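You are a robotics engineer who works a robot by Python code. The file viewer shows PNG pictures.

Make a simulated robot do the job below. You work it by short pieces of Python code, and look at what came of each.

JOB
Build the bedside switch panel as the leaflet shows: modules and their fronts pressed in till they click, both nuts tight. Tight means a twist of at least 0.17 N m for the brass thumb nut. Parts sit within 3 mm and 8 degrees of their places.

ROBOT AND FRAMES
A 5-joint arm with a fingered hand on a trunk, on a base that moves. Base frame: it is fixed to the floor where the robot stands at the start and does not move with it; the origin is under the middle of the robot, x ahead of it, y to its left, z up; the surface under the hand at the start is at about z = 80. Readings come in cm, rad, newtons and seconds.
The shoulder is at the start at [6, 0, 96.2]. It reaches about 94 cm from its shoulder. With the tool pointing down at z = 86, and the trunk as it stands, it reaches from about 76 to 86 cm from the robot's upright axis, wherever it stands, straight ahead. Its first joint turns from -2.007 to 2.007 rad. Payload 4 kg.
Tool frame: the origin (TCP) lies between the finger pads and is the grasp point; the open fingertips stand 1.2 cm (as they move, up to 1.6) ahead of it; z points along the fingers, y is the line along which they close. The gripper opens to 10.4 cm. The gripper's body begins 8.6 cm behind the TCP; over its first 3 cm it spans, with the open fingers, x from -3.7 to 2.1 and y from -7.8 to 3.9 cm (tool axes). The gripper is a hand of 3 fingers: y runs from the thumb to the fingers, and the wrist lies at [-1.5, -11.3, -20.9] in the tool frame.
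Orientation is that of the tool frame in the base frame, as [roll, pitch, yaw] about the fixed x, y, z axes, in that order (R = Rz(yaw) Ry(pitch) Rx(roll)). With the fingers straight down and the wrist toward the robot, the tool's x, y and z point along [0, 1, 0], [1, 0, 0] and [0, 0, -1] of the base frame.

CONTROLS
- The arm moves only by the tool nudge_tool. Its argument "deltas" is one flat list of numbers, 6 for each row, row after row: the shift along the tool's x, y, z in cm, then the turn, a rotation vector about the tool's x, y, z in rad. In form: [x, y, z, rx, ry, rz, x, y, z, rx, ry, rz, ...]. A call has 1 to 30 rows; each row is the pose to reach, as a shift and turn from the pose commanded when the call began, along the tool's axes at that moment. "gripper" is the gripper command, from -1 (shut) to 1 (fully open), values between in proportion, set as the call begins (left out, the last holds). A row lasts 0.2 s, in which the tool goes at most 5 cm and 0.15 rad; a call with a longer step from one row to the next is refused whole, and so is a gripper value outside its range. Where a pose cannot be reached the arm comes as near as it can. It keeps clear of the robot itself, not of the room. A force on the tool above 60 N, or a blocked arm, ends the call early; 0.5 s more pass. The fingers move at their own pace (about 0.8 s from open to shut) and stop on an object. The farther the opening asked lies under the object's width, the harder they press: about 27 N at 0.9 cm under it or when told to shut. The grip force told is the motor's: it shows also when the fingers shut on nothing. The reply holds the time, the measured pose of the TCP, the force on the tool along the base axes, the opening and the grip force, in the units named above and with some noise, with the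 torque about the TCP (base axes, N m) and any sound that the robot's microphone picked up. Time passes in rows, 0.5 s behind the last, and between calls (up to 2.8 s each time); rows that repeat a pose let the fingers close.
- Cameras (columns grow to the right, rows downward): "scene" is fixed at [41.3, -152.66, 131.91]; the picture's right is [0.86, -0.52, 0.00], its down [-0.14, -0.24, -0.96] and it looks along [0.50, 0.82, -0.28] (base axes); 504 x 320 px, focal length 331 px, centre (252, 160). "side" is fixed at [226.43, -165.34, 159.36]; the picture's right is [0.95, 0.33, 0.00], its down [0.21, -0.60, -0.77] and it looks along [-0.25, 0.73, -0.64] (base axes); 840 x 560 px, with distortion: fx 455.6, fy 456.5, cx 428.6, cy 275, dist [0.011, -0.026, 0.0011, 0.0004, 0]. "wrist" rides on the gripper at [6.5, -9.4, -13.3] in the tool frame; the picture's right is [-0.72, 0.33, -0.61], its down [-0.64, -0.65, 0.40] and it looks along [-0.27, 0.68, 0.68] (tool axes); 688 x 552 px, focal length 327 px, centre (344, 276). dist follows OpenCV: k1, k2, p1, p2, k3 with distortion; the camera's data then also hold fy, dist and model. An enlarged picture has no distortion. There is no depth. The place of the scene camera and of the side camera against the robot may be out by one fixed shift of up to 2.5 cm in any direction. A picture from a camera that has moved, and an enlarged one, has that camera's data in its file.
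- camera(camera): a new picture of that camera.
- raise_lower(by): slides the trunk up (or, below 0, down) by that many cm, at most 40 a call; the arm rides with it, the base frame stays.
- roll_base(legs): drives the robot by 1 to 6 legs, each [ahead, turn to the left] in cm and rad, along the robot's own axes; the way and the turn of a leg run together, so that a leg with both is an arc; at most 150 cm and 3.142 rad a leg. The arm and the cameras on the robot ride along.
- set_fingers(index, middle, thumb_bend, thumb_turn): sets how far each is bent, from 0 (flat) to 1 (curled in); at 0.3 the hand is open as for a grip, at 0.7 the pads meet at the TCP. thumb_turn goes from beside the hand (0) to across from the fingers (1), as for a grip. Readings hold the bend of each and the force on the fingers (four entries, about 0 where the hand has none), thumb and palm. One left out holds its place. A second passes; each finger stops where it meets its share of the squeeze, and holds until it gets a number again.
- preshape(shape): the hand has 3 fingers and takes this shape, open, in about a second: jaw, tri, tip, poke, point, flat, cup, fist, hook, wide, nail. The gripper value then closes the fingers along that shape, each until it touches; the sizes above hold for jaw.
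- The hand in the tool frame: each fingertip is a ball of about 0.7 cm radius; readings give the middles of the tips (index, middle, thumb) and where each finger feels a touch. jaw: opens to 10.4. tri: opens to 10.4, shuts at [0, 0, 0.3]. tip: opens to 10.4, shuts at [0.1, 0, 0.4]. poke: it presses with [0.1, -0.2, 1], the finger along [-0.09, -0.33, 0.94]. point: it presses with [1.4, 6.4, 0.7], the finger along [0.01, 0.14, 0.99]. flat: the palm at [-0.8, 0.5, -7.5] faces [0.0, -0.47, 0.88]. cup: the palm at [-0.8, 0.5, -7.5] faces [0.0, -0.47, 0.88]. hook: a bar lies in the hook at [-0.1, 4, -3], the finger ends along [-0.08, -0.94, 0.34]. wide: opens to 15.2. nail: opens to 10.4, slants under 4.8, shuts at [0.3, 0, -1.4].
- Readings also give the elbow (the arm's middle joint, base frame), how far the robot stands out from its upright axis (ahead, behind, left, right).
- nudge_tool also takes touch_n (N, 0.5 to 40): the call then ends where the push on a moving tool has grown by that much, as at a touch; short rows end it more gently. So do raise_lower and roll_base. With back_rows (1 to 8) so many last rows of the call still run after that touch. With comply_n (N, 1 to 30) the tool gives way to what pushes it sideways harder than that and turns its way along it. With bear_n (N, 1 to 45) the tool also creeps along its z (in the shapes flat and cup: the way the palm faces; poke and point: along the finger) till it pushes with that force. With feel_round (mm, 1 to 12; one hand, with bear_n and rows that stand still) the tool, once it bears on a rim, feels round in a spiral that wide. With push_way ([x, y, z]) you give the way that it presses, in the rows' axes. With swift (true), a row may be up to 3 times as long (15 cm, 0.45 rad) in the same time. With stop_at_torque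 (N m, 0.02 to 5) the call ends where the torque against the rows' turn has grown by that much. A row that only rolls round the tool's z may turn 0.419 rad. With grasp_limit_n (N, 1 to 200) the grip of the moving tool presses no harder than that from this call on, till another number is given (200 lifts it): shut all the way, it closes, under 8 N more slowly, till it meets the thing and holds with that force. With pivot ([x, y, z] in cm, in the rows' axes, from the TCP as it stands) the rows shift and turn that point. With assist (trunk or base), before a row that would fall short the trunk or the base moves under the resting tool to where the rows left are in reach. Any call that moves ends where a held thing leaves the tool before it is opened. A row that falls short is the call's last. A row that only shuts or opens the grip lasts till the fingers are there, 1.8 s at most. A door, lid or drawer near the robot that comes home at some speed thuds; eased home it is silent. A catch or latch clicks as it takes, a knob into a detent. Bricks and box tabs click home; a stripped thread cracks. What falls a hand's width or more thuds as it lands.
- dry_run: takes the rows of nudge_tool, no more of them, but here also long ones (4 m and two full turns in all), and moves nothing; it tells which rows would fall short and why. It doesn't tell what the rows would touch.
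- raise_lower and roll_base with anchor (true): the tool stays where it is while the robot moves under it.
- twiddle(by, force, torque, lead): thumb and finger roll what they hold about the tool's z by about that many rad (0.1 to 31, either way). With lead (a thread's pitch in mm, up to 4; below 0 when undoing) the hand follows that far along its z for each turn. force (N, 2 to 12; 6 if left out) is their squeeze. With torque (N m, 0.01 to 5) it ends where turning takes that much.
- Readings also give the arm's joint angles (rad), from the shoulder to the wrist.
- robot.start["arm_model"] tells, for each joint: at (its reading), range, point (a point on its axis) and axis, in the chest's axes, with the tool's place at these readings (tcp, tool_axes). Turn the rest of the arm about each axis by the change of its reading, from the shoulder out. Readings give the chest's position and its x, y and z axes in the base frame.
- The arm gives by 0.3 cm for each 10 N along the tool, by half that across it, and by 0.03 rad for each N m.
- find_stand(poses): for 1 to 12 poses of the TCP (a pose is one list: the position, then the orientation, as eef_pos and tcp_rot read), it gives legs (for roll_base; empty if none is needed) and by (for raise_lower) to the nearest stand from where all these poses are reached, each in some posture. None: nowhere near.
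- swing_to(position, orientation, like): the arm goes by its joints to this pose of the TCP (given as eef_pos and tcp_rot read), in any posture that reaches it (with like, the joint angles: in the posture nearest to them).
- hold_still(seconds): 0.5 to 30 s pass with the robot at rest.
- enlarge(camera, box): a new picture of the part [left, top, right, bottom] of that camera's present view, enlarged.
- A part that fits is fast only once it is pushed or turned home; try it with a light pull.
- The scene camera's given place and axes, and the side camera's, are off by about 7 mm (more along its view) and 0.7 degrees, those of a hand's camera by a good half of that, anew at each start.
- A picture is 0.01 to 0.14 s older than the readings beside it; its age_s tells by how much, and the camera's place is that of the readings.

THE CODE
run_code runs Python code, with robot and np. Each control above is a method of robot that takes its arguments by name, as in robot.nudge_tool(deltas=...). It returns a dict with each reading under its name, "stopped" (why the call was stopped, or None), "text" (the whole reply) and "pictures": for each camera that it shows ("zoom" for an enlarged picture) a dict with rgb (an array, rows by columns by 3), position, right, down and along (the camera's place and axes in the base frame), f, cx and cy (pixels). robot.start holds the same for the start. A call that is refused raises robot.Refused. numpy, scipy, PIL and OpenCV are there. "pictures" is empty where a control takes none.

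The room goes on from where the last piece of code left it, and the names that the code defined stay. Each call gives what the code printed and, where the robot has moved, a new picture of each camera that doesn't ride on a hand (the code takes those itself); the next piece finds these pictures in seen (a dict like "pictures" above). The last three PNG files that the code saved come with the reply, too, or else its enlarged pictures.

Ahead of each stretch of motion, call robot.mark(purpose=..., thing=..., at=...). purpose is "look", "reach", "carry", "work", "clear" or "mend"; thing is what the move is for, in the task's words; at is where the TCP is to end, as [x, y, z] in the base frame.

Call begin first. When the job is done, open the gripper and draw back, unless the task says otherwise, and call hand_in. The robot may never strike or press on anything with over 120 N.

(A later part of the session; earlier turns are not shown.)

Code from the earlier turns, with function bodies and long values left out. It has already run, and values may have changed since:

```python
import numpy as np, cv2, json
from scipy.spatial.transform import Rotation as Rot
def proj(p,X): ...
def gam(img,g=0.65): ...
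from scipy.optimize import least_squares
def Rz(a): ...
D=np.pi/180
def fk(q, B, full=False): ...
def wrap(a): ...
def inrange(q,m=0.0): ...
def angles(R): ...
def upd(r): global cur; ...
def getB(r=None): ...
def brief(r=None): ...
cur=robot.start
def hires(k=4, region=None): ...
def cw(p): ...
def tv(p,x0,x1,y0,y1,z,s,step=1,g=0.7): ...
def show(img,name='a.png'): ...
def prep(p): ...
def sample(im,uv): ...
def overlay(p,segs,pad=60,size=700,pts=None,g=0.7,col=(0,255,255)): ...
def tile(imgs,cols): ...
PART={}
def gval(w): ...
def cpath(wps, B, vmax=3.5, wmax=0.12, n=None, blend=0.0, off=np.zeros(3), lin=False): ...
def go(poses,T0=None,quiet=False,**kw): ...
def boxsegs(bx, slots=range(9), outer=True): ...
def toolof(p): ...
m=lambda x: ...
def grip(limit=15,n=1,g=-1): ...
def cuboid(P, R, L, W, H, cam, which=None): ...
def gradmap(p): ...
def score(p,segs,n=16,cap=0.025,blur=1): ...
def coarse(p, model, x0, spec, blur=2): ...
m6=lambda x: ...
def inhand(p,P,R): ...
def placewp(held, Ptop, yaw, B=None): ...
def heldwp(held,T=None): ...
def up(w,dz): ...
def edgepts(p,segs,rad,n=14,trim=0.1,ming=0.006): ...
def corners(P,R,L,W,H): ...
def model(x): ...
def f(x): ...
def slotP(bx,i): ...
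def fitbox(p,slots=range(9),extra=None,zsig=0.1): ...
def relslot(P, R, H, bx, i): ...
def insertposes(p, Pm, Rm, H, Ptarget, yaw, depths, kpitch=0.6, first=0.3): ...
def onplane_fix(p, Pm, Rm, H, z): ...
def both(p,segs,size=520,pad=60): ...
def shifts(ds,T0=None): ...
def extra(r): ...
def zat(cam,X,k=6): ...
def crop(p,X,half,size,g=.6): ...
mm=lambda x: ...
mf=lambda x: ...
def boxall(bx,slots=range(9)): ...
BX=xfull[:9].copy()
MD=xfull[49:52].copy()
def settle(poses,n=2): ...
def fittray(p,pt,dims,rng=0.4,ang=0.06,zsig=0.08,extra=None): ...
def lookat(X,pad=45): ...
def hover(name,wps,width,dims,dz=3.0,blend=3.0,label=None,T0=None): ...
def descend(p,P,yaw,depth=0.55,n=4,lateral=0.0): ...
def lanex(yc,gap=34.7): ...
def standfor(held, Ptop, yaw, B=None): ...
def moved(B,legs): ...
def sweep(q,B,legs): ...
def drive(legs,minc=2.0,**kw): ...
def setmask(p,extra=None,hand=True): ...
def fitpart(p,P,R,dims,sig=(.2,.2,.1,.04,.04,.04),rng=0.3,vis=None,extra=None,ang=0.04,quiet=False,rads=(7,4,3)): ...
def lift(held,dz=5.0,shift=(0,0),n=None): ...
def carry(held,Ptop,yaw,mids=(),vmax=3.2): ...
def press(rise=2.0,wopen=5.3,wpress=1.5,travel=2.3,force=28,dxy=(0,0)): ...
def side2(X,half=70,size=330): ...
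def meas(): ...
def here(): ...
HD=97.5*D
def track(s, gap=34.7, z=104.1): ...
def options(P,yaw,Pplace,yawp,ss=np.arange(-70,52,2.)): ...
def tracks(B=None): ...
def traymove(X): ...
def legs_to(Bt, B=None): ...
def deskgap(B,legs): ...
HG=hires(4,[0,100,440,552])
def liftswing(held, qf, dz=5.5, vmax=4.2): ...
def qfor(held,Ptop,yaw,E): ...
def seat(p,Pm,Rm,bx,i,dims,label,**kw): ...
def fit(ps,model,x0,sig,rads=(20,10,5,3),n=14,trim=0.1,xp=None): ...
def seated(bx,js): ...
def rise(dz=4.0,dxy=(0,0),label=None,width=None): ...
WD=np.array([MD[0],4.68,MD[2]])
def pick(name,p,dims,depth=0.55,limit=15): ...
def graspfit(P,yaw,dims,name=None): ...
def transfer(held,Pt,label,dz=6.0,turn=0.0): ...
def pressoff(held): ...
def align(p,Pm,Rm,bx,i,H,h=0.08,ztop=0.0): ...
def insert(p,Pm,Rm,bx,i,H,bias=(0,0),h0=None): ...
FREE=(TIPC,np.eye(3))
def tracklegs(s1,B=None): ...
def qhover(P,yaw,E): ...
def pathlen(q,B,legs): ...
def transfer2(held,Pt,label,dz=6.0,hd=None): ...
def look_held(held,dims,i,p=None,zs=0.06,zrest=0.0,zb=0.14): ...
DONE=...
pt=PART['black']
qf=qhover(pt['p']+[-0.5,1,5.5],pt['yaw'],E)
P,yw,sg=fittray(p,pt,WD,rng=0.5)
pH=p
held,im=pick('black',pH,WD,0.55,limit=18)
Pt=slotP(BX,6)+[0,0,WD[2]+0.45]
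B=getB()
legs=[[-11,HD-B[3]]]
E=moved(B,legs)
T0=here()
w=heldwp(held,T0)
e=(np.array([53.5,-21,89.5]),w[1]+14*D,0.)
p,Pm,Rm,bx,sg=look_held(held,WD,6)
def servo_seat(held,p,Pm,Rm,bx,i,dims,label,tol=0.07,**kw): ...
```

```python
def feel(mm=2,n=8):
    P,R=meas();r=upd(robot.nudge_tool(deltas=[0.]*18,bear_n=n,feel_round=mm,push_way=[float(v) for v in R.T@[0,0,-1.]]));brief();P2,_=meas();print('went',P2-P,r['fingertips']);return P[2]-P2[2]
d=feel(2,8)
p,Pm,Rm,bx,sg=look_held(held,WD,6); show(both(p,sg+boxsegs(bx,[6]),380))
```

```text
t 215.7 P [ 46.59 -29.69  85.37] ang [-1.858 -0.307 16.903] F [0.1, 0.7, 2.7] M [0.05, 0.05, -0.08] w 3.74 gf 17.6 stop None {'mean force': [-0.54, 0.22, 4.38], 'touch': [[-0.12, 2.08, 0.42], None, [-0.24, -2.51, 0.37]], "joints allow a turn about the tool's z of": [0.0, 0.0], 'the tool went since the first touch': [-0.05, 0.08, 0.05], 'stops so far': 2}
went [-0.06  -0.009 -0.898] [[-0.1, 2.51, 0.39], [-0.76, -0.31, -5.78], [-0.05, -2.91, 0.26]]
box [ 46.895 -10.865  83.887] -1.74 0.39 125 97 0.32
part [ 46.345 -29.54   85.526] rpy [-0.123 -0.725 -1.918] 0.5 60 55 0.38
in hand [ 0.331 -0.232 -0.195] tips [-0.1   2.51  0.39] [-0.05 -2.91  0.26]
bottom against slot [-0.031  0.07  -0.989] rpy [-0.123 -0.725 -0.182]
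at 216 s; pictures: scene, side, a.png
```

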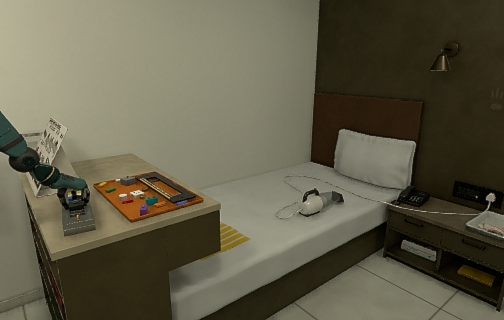

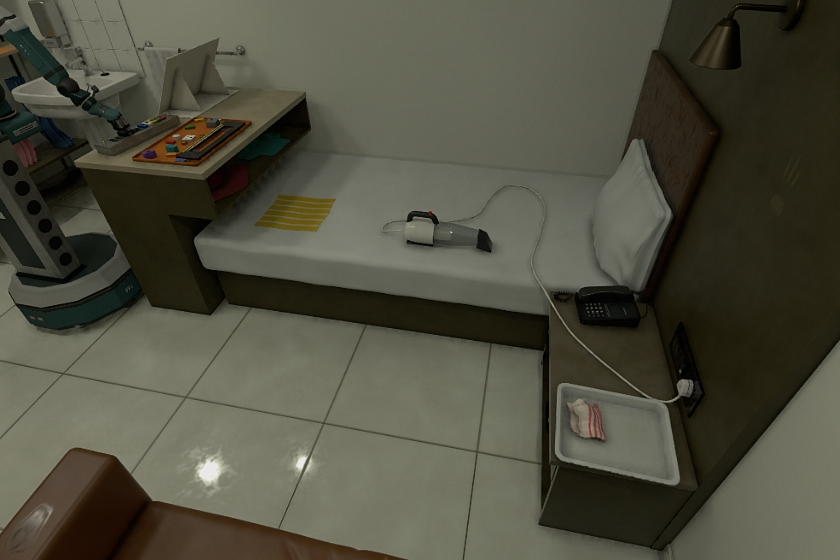

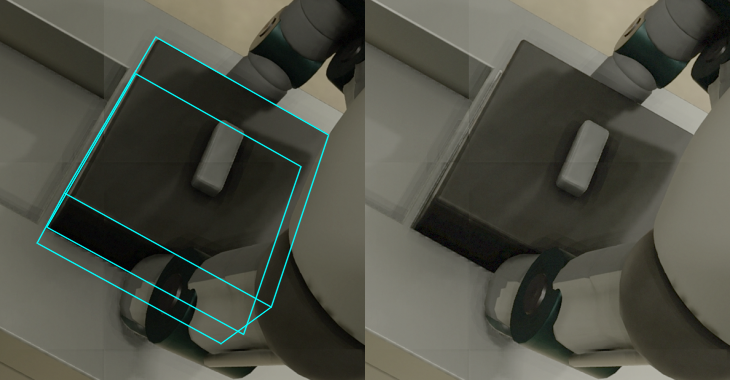

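```python
robot.mark(purpose='work',thing='black module',at=list(slotP(BX,6)+[0,0,2.2]))
h=press(rise=2.2,travel=2.5,dxy=pressoff(inhand(p,Pm,Rm))); print(h); im=side2(slotP(BX,6)+[0,0,1])
if h:
    DONE.append(6); pt=PART['grey']
    p=hover('grey',[lambda w,t:up(w,3.5),lambda w,t:(np.array([60,-17,89.]),w[1]*.4+t[1]*.6,0),lambda w,t:(t[0]+[-1.5,-3,1.8],t[1],0)],6.0,WD,dz=3.3,label='grey module')
    P,yw,sg=fittray(p,pt,WD,rng=0.5); pt.update(p=P,yaw=yw); pH=p
    im=np.hstack([im,np.pad(overlay(cw(p),sg,100,330,pts=p['_pts'],g=.5),((0,330),(0,0),(0,0)))[:330]])
show(im)
```

```text
t 221.8 P [ 46.51 -29.47  86.31] ang [-1.687 -0.306 17.074] F [-0.6, 1.4, 5.2] M [-0.06, 0.05, -0.03] w 1.28 gf 0.0 stop stopped in row 14: the force on the tool changed by as much as was asked; the commanded pose now lies on the row's line, as far along as the tool got {'touch': [None, None, [-0.59, -1.63, 1.08]], "joints allow a turn about the tool's z of": [0.0, 0.0], 'heard': 'snap', 'stops so far': 2, 'stopped in row 14': "the force on the tool changed by as much as was asked; the commanded pose now lies on the row's line, as far along as the tool got"}
snap
t 225.8 P [68.95 -3.29 86.69] ang [22.983 -0.034  7.334] F [0.8, 0.5, 0.1] M [0.02, 0.0, 0.02] w 6.17 gf 0.0 stop None {"joints allow a turn about the tool's z of": [0.0, 0.0], 'stops so far': 2}
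part [68.665 -3.319 82.99 ] rpy [-0.004 -0.011 22.673] 0.66 117 87 0.78
at 226 s; pictures: scene, side, a.png
```

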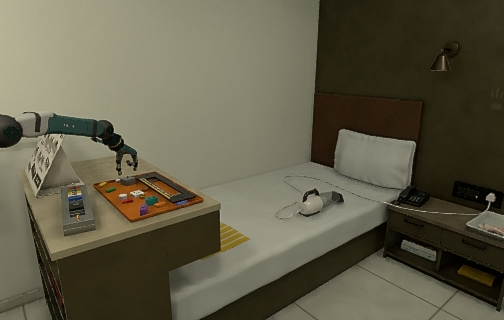

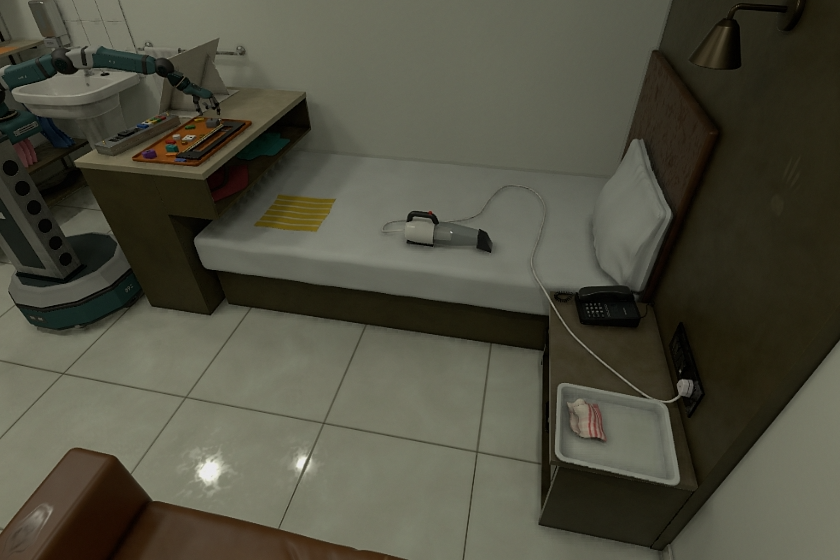

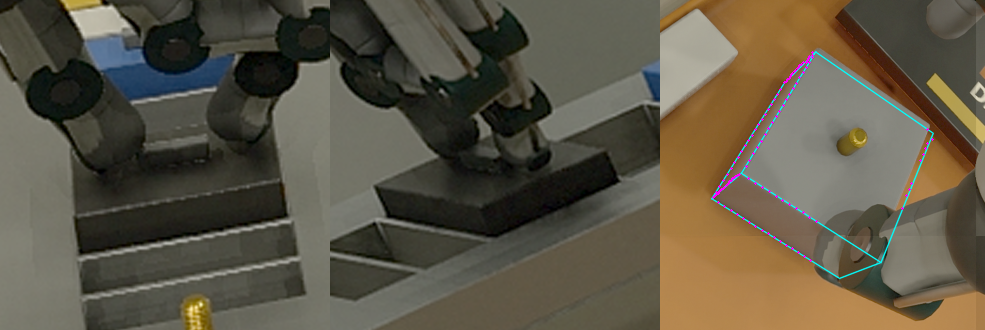

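```python
ims=[]
for pp in (pH,HG):
    q=cw(pp); setmask(pp); q=cw(pp); vis=cuboid(pt['p'],Rz(pt['yaw']),4.6,4.6,2.77,np.array(q['position']))[1]
    m=lambda x:cuboid(np.array([x[0],x[1],x[5]]),Rz(x[2]),x[3],x[4],2.77,None,vis)[0]
    x,sc=coarse(q,m,[*pt['p'][:2],pt['yaw'],4.58,4.58,83.03],{0:(.3,.05),1:(.3,.05),3:(.1,.1),4:(.1,.1)})
    x,inf=fit(q,m,x,[.3,.3,.05,.3,.3,.03],rads=(8,5,3),n=20,trim=.05); print(x[:2],x[2]/D,x[3:],sc,inf['n'],inf['inl'],inf['med']); ims.append(overlay(q,m(x),40,420,g=.5))
show(tile(ims,2))
```

```text
[68.718 -3.188] 22.72653288330977 [ 4.685  4.485 83.   ] 0.838015958862971 139 127 0.44
[68.907 -2.988] 22.80831777985724 [ 4.725  4.741 83.022] 0.8652882785537672 132 128 0.21
at 226 s; pictures: a.png
```

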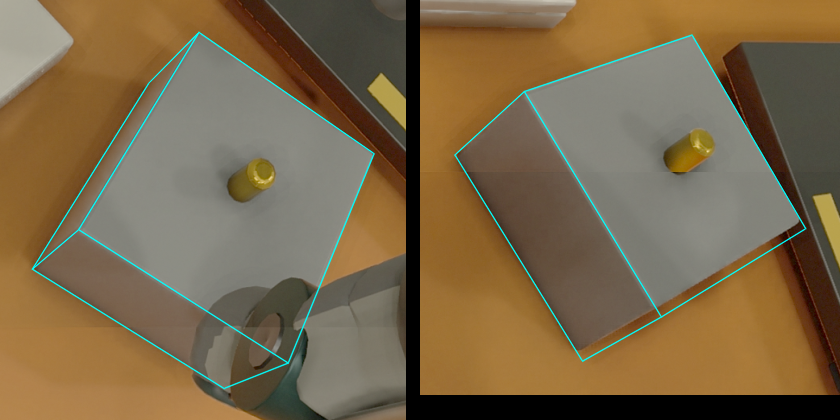

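```python
GD=np.array([4.685,4.485,2.77]); pt.update(p=np.array([68.718,-3.188,83.0]),yaw=22.73*D)
poses,T0=descend(pH,pt['p'],pt['yaw'],0.42,lateral=0.0); go(poses,T0,gripper=gval(5.8)); grip(18)
held,pg,sg=graspfit(pt['p'],pt['yaw'],GD); show(overlay(cw(pg),sg,40,380,g=.5))
held=(held[0],held[1]@Rz(-np.pi/2)); Pt=slotP(BX,5)+[0,0,WD[2]+0.45]
sp=-60-standfor(held,Pt,BX[3],track(-60))*-1; print(sp,track(sp),track(sp)[3]/D, qfor(held,Pt,BX[3],track(sp))/D,placewp(held,Pt,BX[3],track(sp)))
pp=PART['purple']; print(pp,qhover(pp['p'],pp['yaw'],track(sp))/D)
```

```text
t 227.0 P [69.1  -3.02 82.75] ang [22.442  0.204  7.735] F [0.5, 0.3, -0.8] M [0.0, -0.03, 0.03] w 5.79 gf 0.2 stop None {"joints allow a turn about the tool's z of": [0.0, 0.0], 'stops so far': 2}
t 228.1 P [69.1  -3.03 82.78] ang [22.442  0.204  7.735] F [0.0, 0.3, -0.4] M [0.0, -0.01, 0.01] w 4.15 gf 17.5 stop None {'mean force': [-0.02, 0.09, -0.05], 'touch': [[0.0, 2.19, 0.36], None, [0.06, -2.53, 0.23]], "joints allow a turn about the tool's z of": [0.0, 0.0], 'stops so far': 2}
[[-0.01, 2.56, 0.41], [-0.83, -0.37, -4.89], [0.02, -3.01, 0.38]] [13.4, 0.0, 0.1, 0.1, 13.4, 0.0]
part [68.79  -3.006 82.998] rpy [-0.132 -0.982 22.118] 0.62 114 100 0.35
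in hand [ 0.053 -0.213 -0.124] tips middle -0.225
-76.63059216377835 [ 64.249 -81.515 104.1     3.272] 187.5 [ 88.248  31.189 106.04    6.28   13.43 ] ((array([ 46.503, -24.537,  87.089]), np.float64(1.5456223058327756), np.float64(0.021935147673535084)), np.float64(6.3611093629270335e-15))
{'p': array([ 66.458, -38.396,  83.07 ]), 'yaw': np.float64(1.2182395621038735), 'L': 4.4, 'W': 2.15} [110.7    19.606 135.721 -12.655   8.774]
at 228 s; pictures: scene, side, a.png
```

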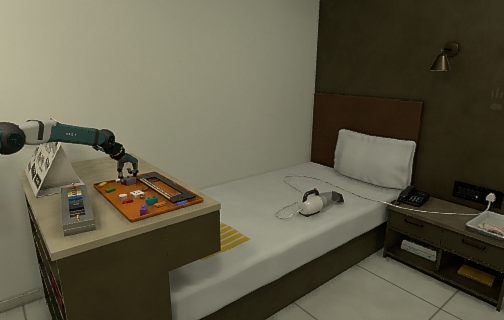

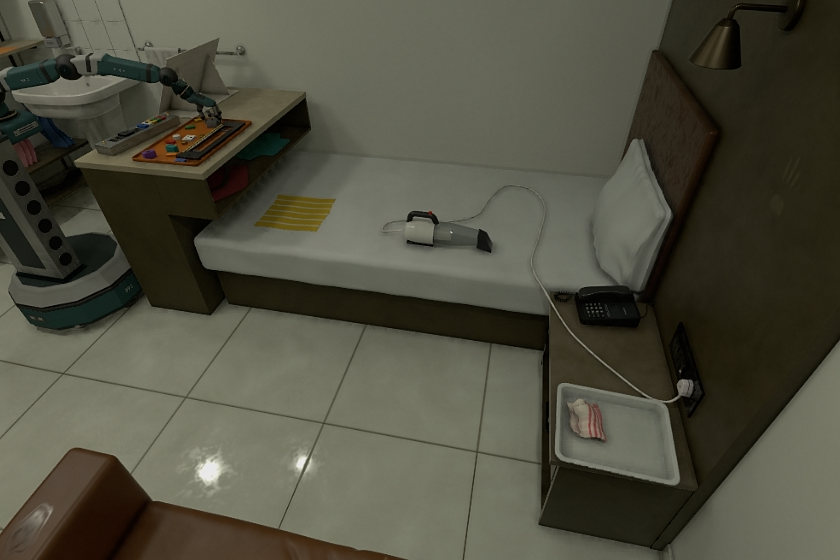

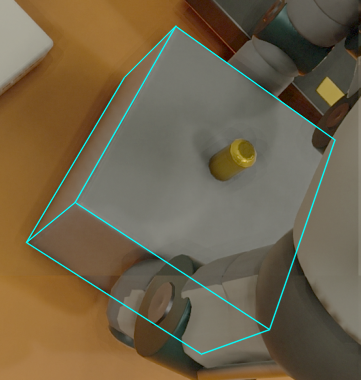

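```python
Pt_,Rt_=toolof(pg); held=(held[0],Rt_.T@Rz(22.2*D-np.pi/2))
B=getB(); dt=187.5*D-B[3]; legs=[[-35.3*dt,dt],[-21,0]]; E=moved(B,legs); legs[1][0]+=standfor(held,Pt,BX[3],E); E=moved(B,legs)
qf=qfor(held,Pt+[0,0,2.8],BX[3],E); print(legs,E,deskgap(B,legs),qf/D,sweep(qf,B,legs),fk(qf,B)[0])
robot.mark(purpose='carry',thing='grey module',at=list(Pt))
liftswing(held,qf,6.3); drive(legs); carry(held,Pt,BX[3],vmax=1.6)
def look_held2(held,dims,i,front,p=None,zb=0.14,zrest=0.0):
    p=p or hires(4,[120,140,560,552]);P,R=toolof(p);P0=P+R@held[0];R0=R@held[1]
    bx=fitbox(p,extra=[corners(P0+[0,0,.1],R0,*(np.array(dims)+.3))]+seated(BX,DONE))
    Pm,Rm,sg=fitpart(p,P0,R0,dims,rng=0.08,ang=0.02,sig=(.2,.2,.06,.02,.04,.04),extra=seated(bx,front));tp=np.array(p['reading']['fingertips'])
    print('in hand',inhand(p,Pm,Rm)[0],'tips',tp[0],tp[2])
    d=slotP(bx,i)+[0,0,zrest]-np.array(cw(p)['position']);bx=bx.copy();bx[:3]-=d*(zb/d[2]);relslot(Pm-[0,0,zrest],Rm,dims[2],bx,i)
    return p,Pm,Rm,bx,sg
p,Pm,Rm,bx,sg=look_held2(held,WD,5,[6]); show(overlay(cw(p),sg+boxsegs(bx,[5,7,8]),120,700,pts=p['_pts'],g=.55))
```

```text
[[np.float64(-55.66349987939817), np.float64(1.5768696849687867)], [-21.11705622787332, 0]] [ 63.769 -81.957 104.07    3.272] 34.9 [ 88.746  28.378 105.378   8.813  12.91 ] 17.150855791132493 [ 60.937 -37.242  89.758]
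base [ 62.96 -81.22] -172.73 planned [ 63.769 -81.967] 187.5 off lane 56.06 stop None None
tilt left -0.49
t 238.3 P [ 46.74 -24.34  86.88] ang [88.581  0.375  7.219] F [0.7, -0.3, -0.2] M [-0.01, -0.01, 0.01] w 3.94 gf 18.6 stop None {'mean force': [-0.05, 0.23, -0.56], 'touch': [[0.04, 2.29, 0.38], None, [-0.1, -2.42, 0.28]], "joints allow a turn about the tool's z of": [0.0, 0.0], 'stops so far': 2}
box [ 47.105 -10.557  83.929] -1.8 0.38 103 76 0.21
part [ 46.749 -24.334  87.036] rpy [ 0.479 -0.365 -0.135] 0.61 93 85 0.36
in hand [ 0.027 -0.123 -0.168] tips [0.01 2.68 0.41] [-0.11 -2.92  0.29]
bottom against slot [ 0.055 -0.093  0.48 ] rpy [ 0.479 -0.365  1.669]
at 238 s; pictures: scene, side, a.png
```

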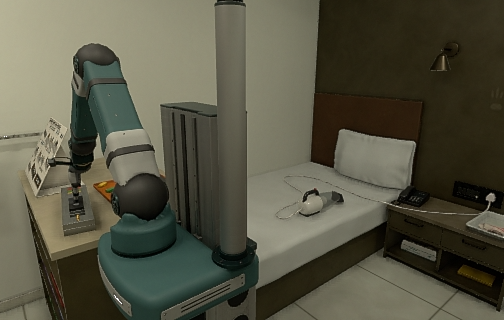

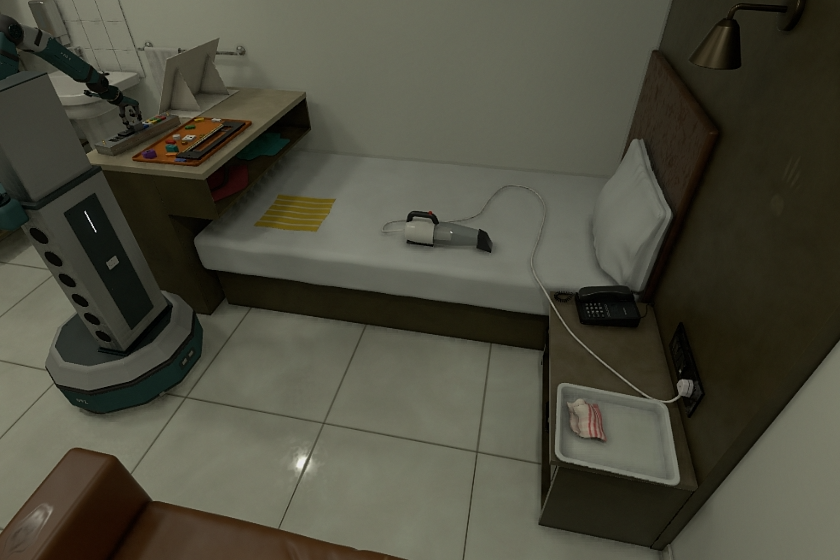

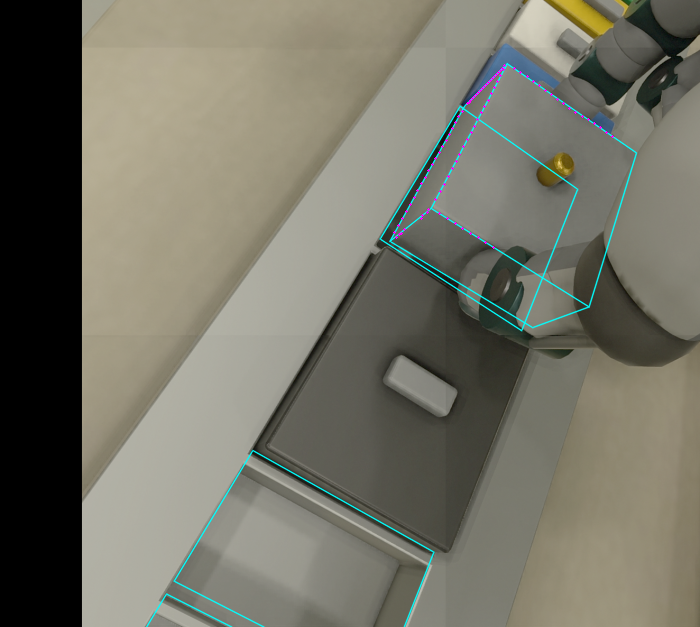

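```python
p=hires(4,[0,0,560,552]); P,R=toolof(p); ex=[corners(Pm+[0,0,.1],Rm,*(WD+.3))]+seated(BX,DONE); prep(p); setmask(p,ex); q=cw(p)
mb=lambda x:boxall(np.r_[x[:4],BX[4:]])
for y0 in (-10.55,-10.8):
    x,inf=fit(q,mb,[47.0,y0,83.9,BX[3]],[.5,.5,.1,.02],rads=(9,5,3),n=10); print(x[:3],x[3]/D,inf['n'],inf['inl'],inf['med'])
show(tile([overlay(q,mb(x)[20:36],20,620,pts=None,g=.55),tv(q,40,52,-40,-6,83.9,18,5)],2))
```

```text
[ 47.097 -10.557  83.93 ] -1.77961957765429 135 93 0.34
[ 47.008 -10.763  84.043] -1.589236639128683 140 77 1.32
at 238 s; pictures: a.png
```

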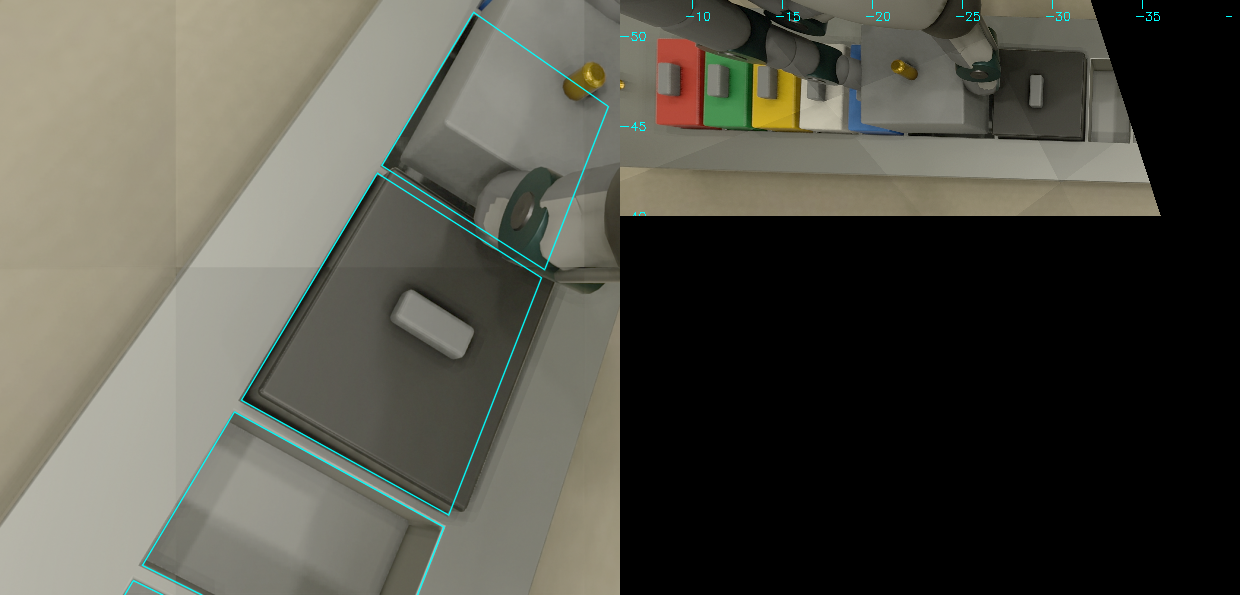

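```python
img=tv(q,43,50,-36,-21,83.93,70,1,.6)
for (X0,col) in (([47.097,-10.557,83.93,-1.78*D],(0,255,255)),([47.09,-10.76,83.93,-1.78*D],(255,0,255))):
    for a,b in boxsegs(np.r_[X0,BX[4:]],[5,6,7,8]):
        for X in (a,):
            cv2.drawMarker(img,(int((-21-X[1])*70),int((50-X[0])*70)),col,cv2.MARKER_CROSS,12,1)
show(img)
```

```text
at 238 s; pictures: a.png
```

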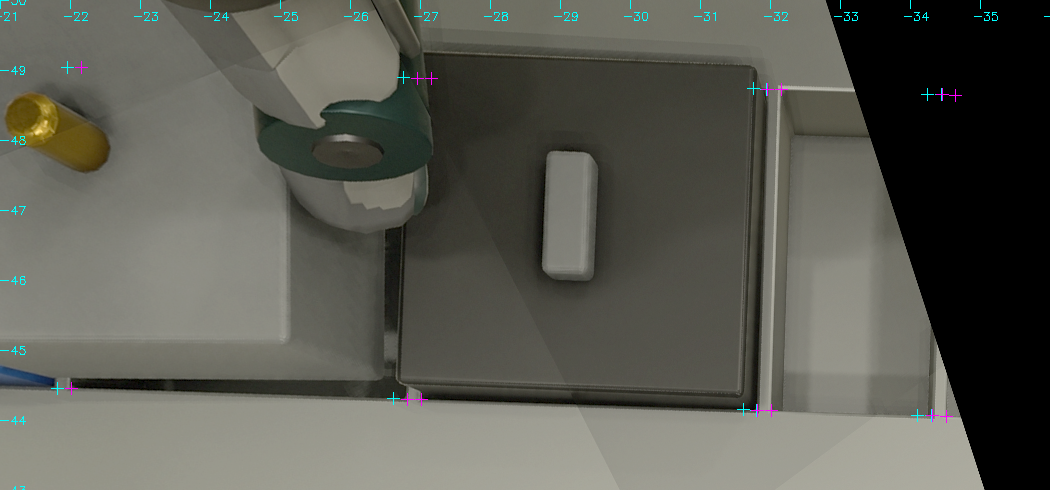

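```python
def look_grey(y0,p=None):
    p=p or hires(4,[0,140,560,552]);P,R=toolof(p);P0=P+R@held[0];R0=R@held[1];prep(p)
    ex=[corners(P0+[0,0,.1],R0,*(WD+.3))]+[corners(slotP(BX,j)+[0,0,1.05],Rz(BX[3]),4.4,4.4 if j in(5,6) else 2.1,0.2) for j in DONE]+seated(BX,[0,1,2,3,4])
    setmask(p,ex);q=cw(p)
    # dividers as bright lines between slots 6|7, 7|8, 8|9, and the near rim
    def mb(x):
        b=np.r_[x[:4],BX[4:]];s=boxall(b,[5,6,7,8]);return s
    best=None
    for dy in np.arange(-.3,.31,.02):
        b=np.r_[47.05,y0+dy,83.93,BX[3]];sc=0
        for i,off in ((6,-2.5),(7,-1.25)):
            c=slotP(np.r_[b,BX[4:]],i)+Rz(b[3])@[0,off,0];X=c+np.linspace(-1.9,-0.6 if i==7 else 1.9,14)[:,None]*Rz(b[3])[:,0]
            v=[sample(prep(p),proj(q,X+[0,o,0])).mean() for o in (-.17,-.05,.05,.17)];sc+=v[1]+v[2]-v[0]-v[3]
        if best is None or sc>best[0]: best=(sc,y0+dy)
    x,sc=coarse(q,mb,[47.05,best[1],83.93,BX[3]],{0:(.4,.03)})
    x,inf=fit(q,mb,x,[.2,.02,.01,.01],rads=(4,3),n=10);bx=np.r_[x,BX[4:]];print('box',best[1],x[:3],x[3]/D,inf['n'],inf['inl'],inf['med'])
    Pm,Rm,sg=fitpart(p,P0,R0,WD,rng=0.08,ang=0.02,sig=(.2,.2,.06,.02,.04,.04),extra=seated(bx,[6]));print('in hand',inhand(p,Pm,Rm)[0])
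    im=overlay(q,sg+boxsegs(bx,[5,7]),40,520,g=.55)
    d=slotP(bx,5)-np.array(q['position']);bx[:3]-=d*(0.1/d[2]);relslot(Pm,Rm,WD[2],bx,5)
    return p,Pm,Rm,bx,im
p,Pm,Rm,bx,im=look_grey(-10.77,p)
align(p,Pm,Rm,bx,5,WD[2],0.2)
p,Pm,Rm,bx,im=look_grey(-10.77); show(tile([im,crop(zat('side',slotP(BX,5)+[0,0,1.5]),slotP(BX,5)+[0,0,1.5],90,520)],2))
```

```text
box -10.79 [ 47.052 -10.783  83.935] -1.6805964702263723 134 80 1.21
part [ 46.756 -24.312  87.003] rpy [ 0.828 -0.299 -0.206] 0.61 101 91 0.32
in hand [ 0.017 -0.101 -0.137]
bottom against slot [0.086 0.196 0.401] rpy [ 0.828 -0.299  1.475]
box -10.99 [ 47.054 -10.985  83.926] -1.681257467738184 155 91 1.11
part [ 46.66  -24.663  86.784] rpy [ 0.483  0.665 -1.535] 0.64 96 88 0.3
in hand [ 0.026 -0.118 -0.165]
bottom against slot [-0.052  0.028  0.19 ] rpy [0.483 0.665 0.147]
at 239 s; pictures: scene, side, a.png
```

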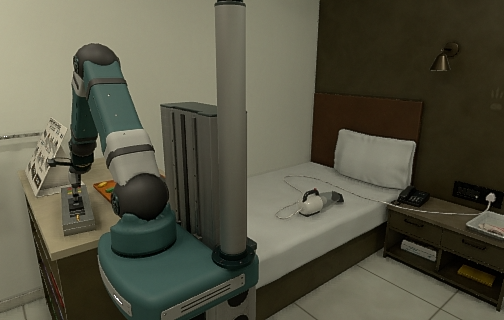

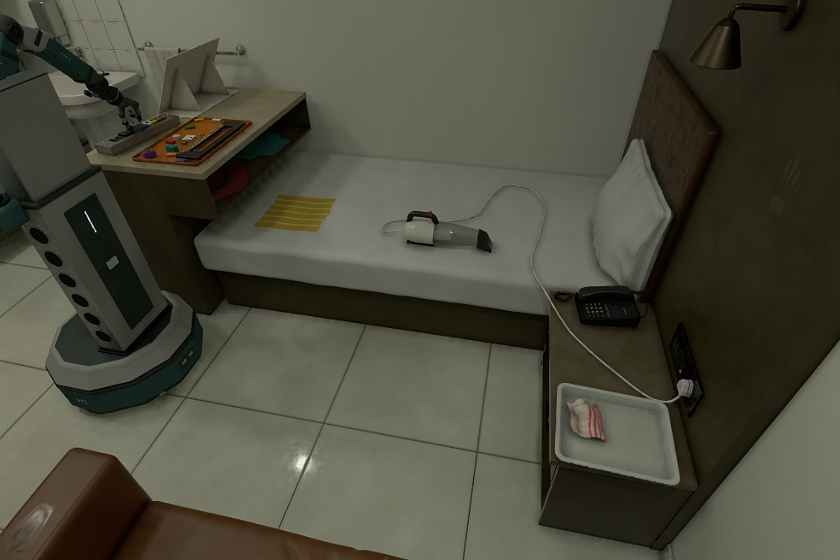

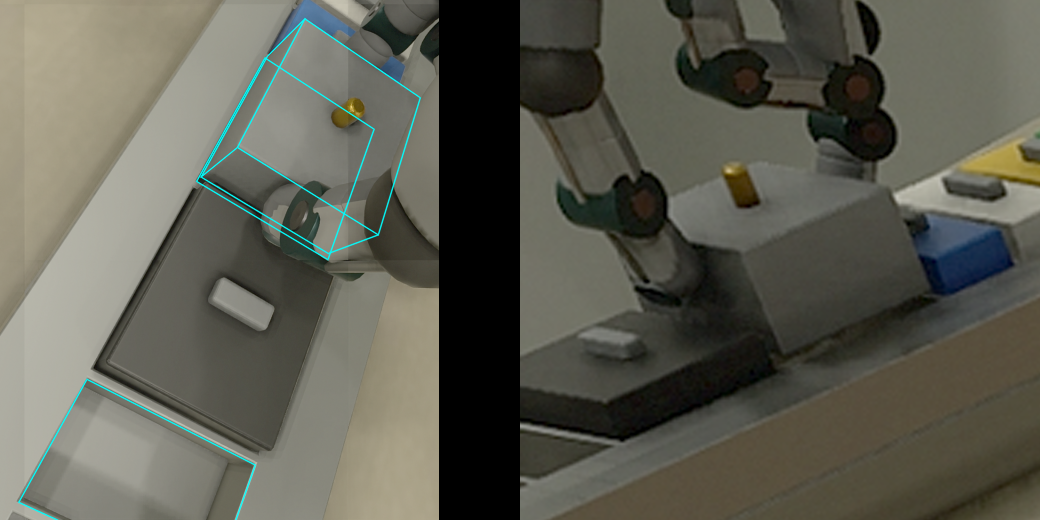

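```python
poses,T0=insertposes(p,Pm,Rm,WD[2],slotP(bx,5),bx[3],[0.15]+list(np.arange(0.0,-1.0,-0.13)),kpitch=0.0)
z0=meas()[0][2]; r=go(poses,T0,touch_n=4); print('went down',z0-meas()[0][2])
p,Pm,Rm,bx,im=look_grey(-10.85); show(tile([im,crop(zat('side',slotP(BX,5)+[0,0,1.5]),slotP(BX,5)+[0,0,1.5],90,520)],2))
```

```text
t 241.0 P [ 46.57 -24.6   86.13] ang [87.254  0.26   8.308] F [-0.6, 0.3, 0.4] M [-0.01, 0.02, -0.01] w 3.85 gf 18.0 stop stopped in row 7: the force on the tool changed by as much as was asked; the commanded pose now lies on the row's line, as far along as the tool got {'touch': [[0.0, 2.26, 0.37], None, [-0.03, -2.38, 0.38]], "joints allow a turn about the tool's z of": [0.0, 0.0], 'stops so far': 2, 'stopped in row 7': "the force on the tool changed by as much as was asked; the commanded pose now lies on the row's line, as far along as the tool got"}
went down 0.5415387851724773
box -10.889999999999999 [ 46.943 -10.889  83.918] -1.6323685030891364 157 84 1.34
part [ 46.535 -24.604  86.244] rpy [ 0.821 -0.319 -2.143] 0.6 104 84 0.52
in hand [ 0.084 -0.131 -0.145]
bottom against slot [-0.03   0.005 -0.341] rpy [ 0.821 -0.319 -0.511]
at 241 s; pictures: scene, side, a.png
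```

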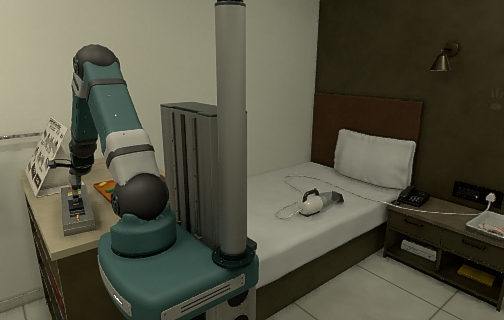

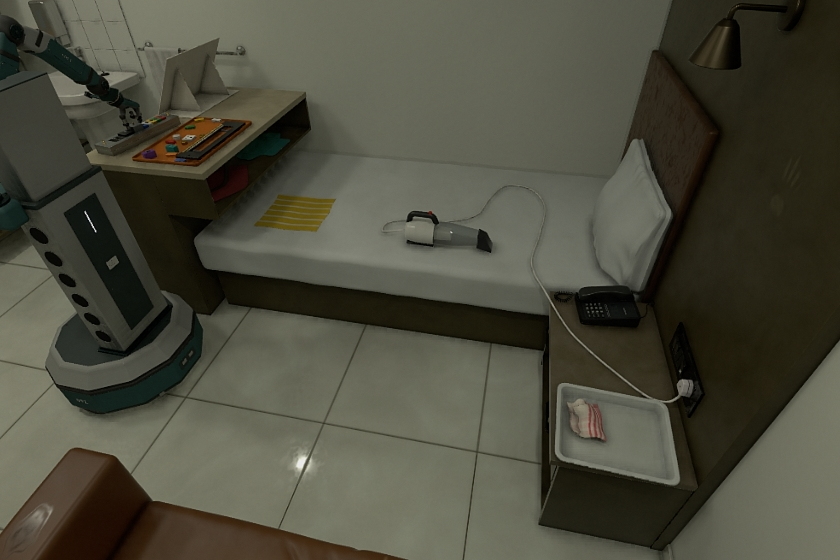

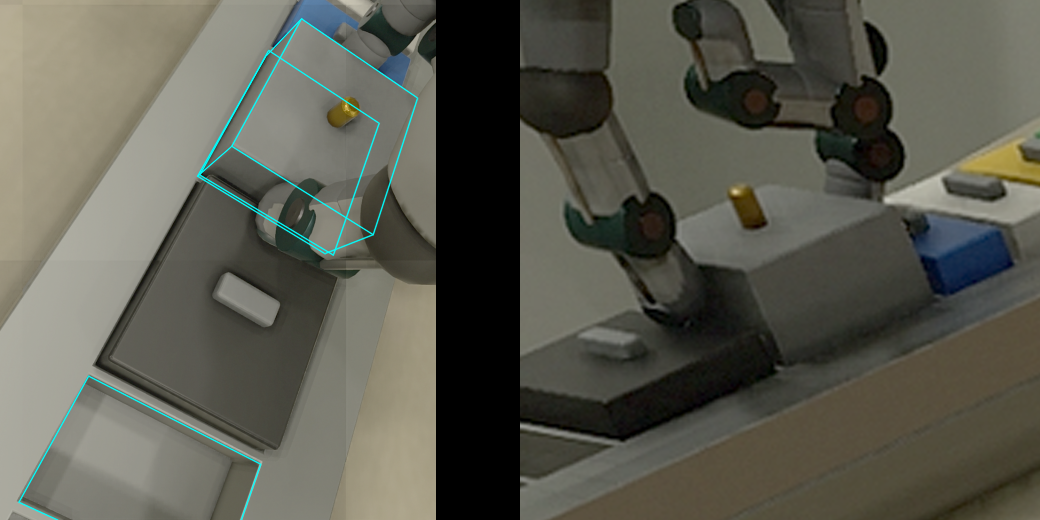

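```python
robot.mark(purpose='work',thing='grey module',at=list(slotP(BX,5)+[0,0,2.2]))
poses,T0=shifts([[0,0,0],[0,0,0.25],[0,0,1.0],[0,0,1.65]]); go(poses,T0,gripper=gval(5.3),grasp_limit_n=200)
X=slotP(BX,5)+[0,0,1.5]; pp=hires(4,[170,230,450,500])
show(tile([cv2.resize(gam(pp['rgb'][950:1950,750:1750],.55),(420,420),interpolation=cv2.INTER_AREA),crop(zat('side',X),X,90,420)],2))
```

```text
t 242.9 P [ 46.68 -24.55  87.8 ] ang [87.156  0.374  8.308] F [0.0, 0.1, 0.4] M [0.01, -0.02, 0.01] w 5.45 gf 0.1 stop None {"joints allow a turn about the tool's z of": [0.0, 0.0], 'stops so far': 2}
at 243 s; pictures: scene, side, a.png
```

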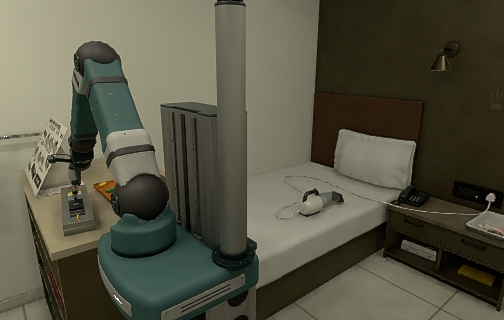

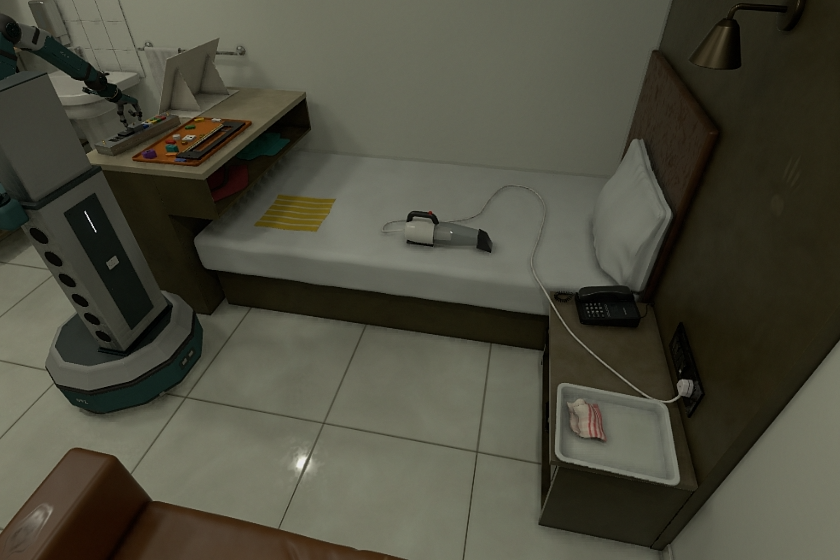

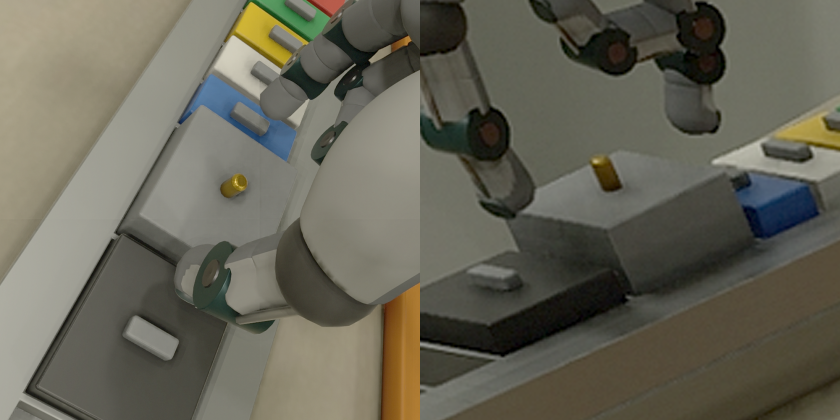

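```python
poses,T0=shifts([[0,0,0],[0,0,0]]+[[0,0,-d] for d in np.arange(0.2,2.71,0.2)])
r=go(poses,T0,gripper=gval(1.6),touch_n=28); print(meas()[0])
if r.get('heard'): DONE.append(5)
show(crop(zat('side',X),X,90,380))
pt=PART['purple']; print(qhover(pt['p']+[0,0,3],pt['yaw'],getB())/D,qhover(pt['p']-[0,0,.5],pt['yaw'],getB())/D,np.array(angles(fk(qhover(pt['p'],pt['yaw'],getB()),getB())[1]))/D)
```

```text
t 247.0 P [ 46.63 -24.53  85.94] ang [87.137 -0.147  8.423] F [-2.0, 1.9, 15.0] M [-0.06, -0.02, 0.0] w 1.52 gf 1.7 stop None {'touch': [[0.0, 0.58, 0.7], None, [-0.43, -0.94, 0.79]], "joints allow a turn about the tool's z of": [0.0, 0.0], 'heard': 'snap', 'stops so far': 2}
[ 46.669 -24.521  85.899]
[111.897  14.515 135.138  -6.863   7.021] [111.897  20.372 135.422 -13.005   7.021] [69.797  0.     4.24 ]
at 247 s; pictures: scene, side, a.png
```

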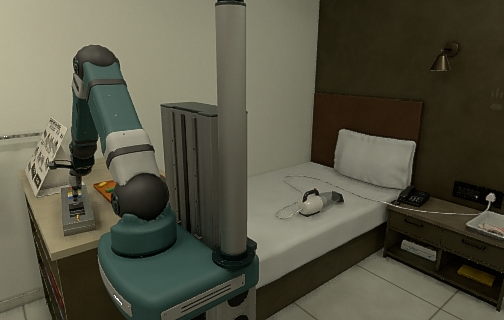

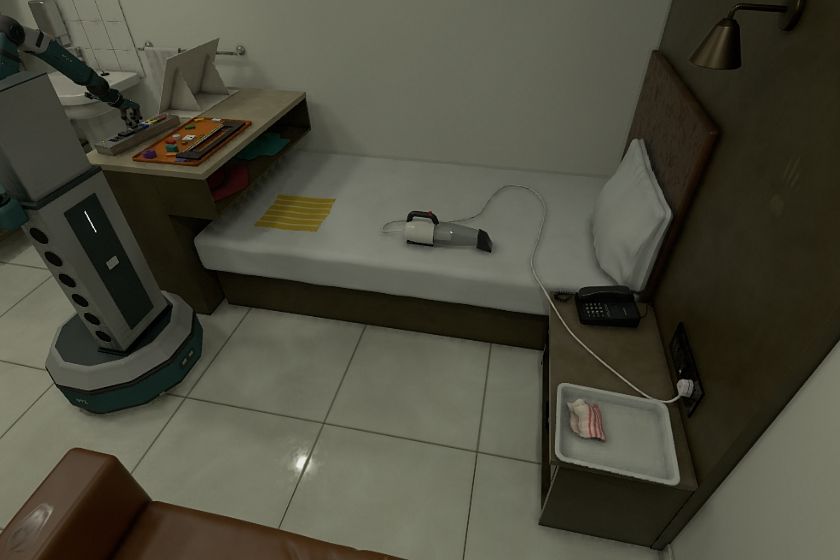

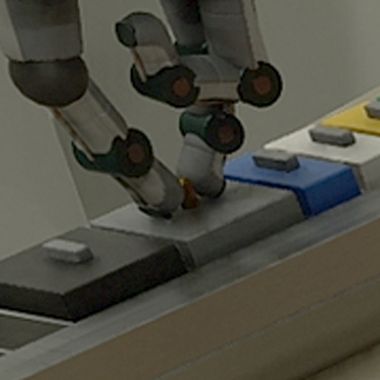

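```python
B=getB(); legs=[[-3,0]]; E=moved(B,legs); qf=qhover(pt['p']+[-0.8,0.5,5.5],pt['yaw'],E); print(qf/D)
robot.mark(purpose='reach',thing='purple module',at=list(pt['p']))
liftswing(FREE,qf,3.5); drive(legs)
p=hover('purple',[],6.0,MD,label='purple module')
P,yw,sg=fittray(p,pt,MD,rng=0.6); pt.update(p=P,yaw=yw); pH=p
show(overlay(cw(p),sg,120,380,g=.55))
```

```text
[107.549   9.833 136.178  -3.677  12.496]
base [ 65.97 -80.91] -172.69 planned [ 66.056 -80.949] -172.7 off lane 59.11 stop None None
t 252.0 P [ 66.71 -38.28  86.59] ang [69.829  0.261  6.704] F [0.1, -0.3, 0.0] M [0.0, 0.0, -0.01] w 6.0 gf 0.0 stop None {"joints allow a turn about the tool's z of": [0.0, 0.0], 'stops so far': 2}
part [ 66.962 -38.695  83.064] rpy [-0.003 -0.004 69.026] 0.83 139 131 0.29
at 252 s; pictures: scene, side, a.png
```

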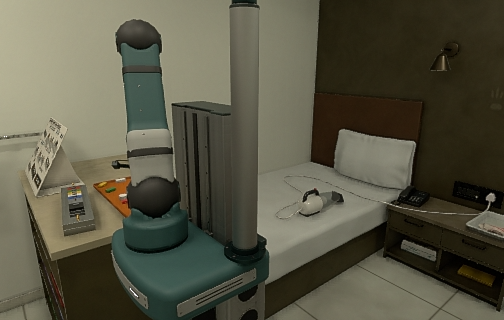

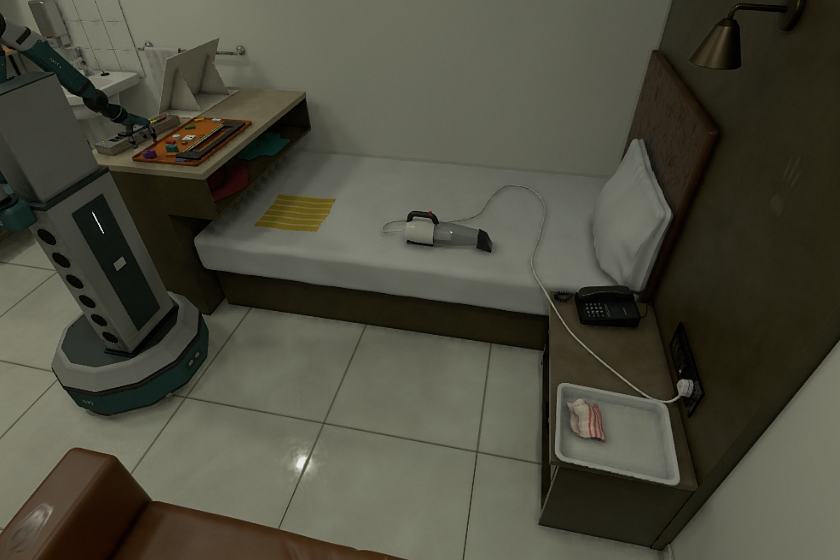

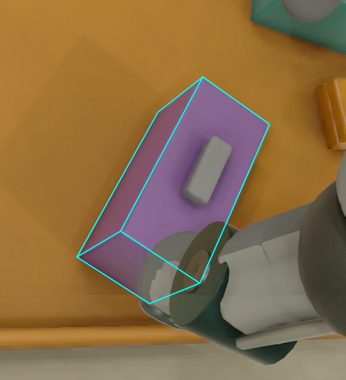

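```python
held,im=pick('purple',pH,MD,0.5)
assert 3.6<cur['width']<4.3
Pt=slotP(BX,8)+[0,0,MD[2]+0.45]; B=getB(); dt=wrap(HD-B[3]); R_=34.8
L1_=least_squares(lambda x:[(lambda E:E[0]-lanex(E[1],35.2))(moved(B,[[x[0],0],[-R_*dt,dt]]))],[22]).x[0]
legs=[[L1_,0],[-R_*dt,dt]]; legs.append([standfor(held,Pt,BX[3],moved(B,legs)),0]); E=moved(B,legs)
qf=qfor(held,Pt+[0.3,0.5,2.8],BX[3],E); print(np.array(legs),deskgap(B,legs),qf/D,sweep(qf,B,legs),fk(qf,B)[0]); assert deskgap(B,legs)>33.8
robot.mark(purpose='carry',thing='purple module',at=list(Pt))
liftswing(held,qf,6.3); drive(legs); carry(held,Pt,BX[3],vmax=1.6)
p,Pm,Rm,bx,sg=look_held(held,MD,8); show(tile([im,overlay(cw(p),sg+boxsegs(bx,[7,8]),90,500,g=.55)],2))
```

```text
t 254.9 P [ 66.9  -38.49  82.92] ang [69.249  0.204  6.704] F [0.1, 0.4, 0.7] M [-0.01, -0.02, -0.01] w 3.95 gf 15.3 stop None {'mean force': [-0.09, -0.04, 0.0], 'touch': [[-0.12, 2.2, 0.41], None, [-0.05, -2.28, 0.27]], "joints allow a turn about the tool's z of": [0.0, 0.0], 'stops so far': 2}
[[-0.16, 2.56, 0.3], [-0.91, -0.34, -5.28], [-0.03, -2.77, 0.26]] [15.0, 0.1, 0.1, 0.0, 15.0, 0.0]
part [ 66.949 -38.601  83.193] rpy [ 0.037  0.454 68.335] 0.77 132 113 0.52
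in hand [ 0.034 -0.125 -0.281] tips middle -0.105
[[24.439  0.   ]
 [54.554 -1.568]
 [ 3.935  0.   ]] 34.2 [ 89.029  11.035 133.11   -1.982  11.629] 29.23017858744608 [ 51.263 -36.563  89.607]
base [  2.87 -49.49] 95.78 planned [  2.311 -50.158] -262.5 off lane 0.15 stop None None
tilt left -0.52
t 264.7 P [ 46.22 -35.81  86.93] ang [-1.042 -0.205  6.36 ] F [-0.7, -0.6, 0.1] M [-0.03, -0.02, -0.01] w 3.75 gf 15.0 stop None {'mean force': [0.13, -0.04, -0.54], 'touch': [[0.04, 2.2, 0.43], None, [-0.11, -2.3, 0.3]], "joints allow a turn about the tool's z of": [0.0, 0.0], 'stops so far': 2}
box [ 46.932 -10.633  83.99 ] -1.82 0.22 79 64 0.19
part [ 46.221 -35.667  87.086] rpy [-0.623 -0.287  0.637] 0.65 134 119 0.5
in hand [ 0.043 -0.089 -0.219] tips [0.   2.65 0.35] [-0.13 -2.86  0.28]
bottom against slot [ 0.021 -0.046  0.468] rpy [-0.623 -0.287  2.454]
at 265 s; pictures: scene, side, a.png
```

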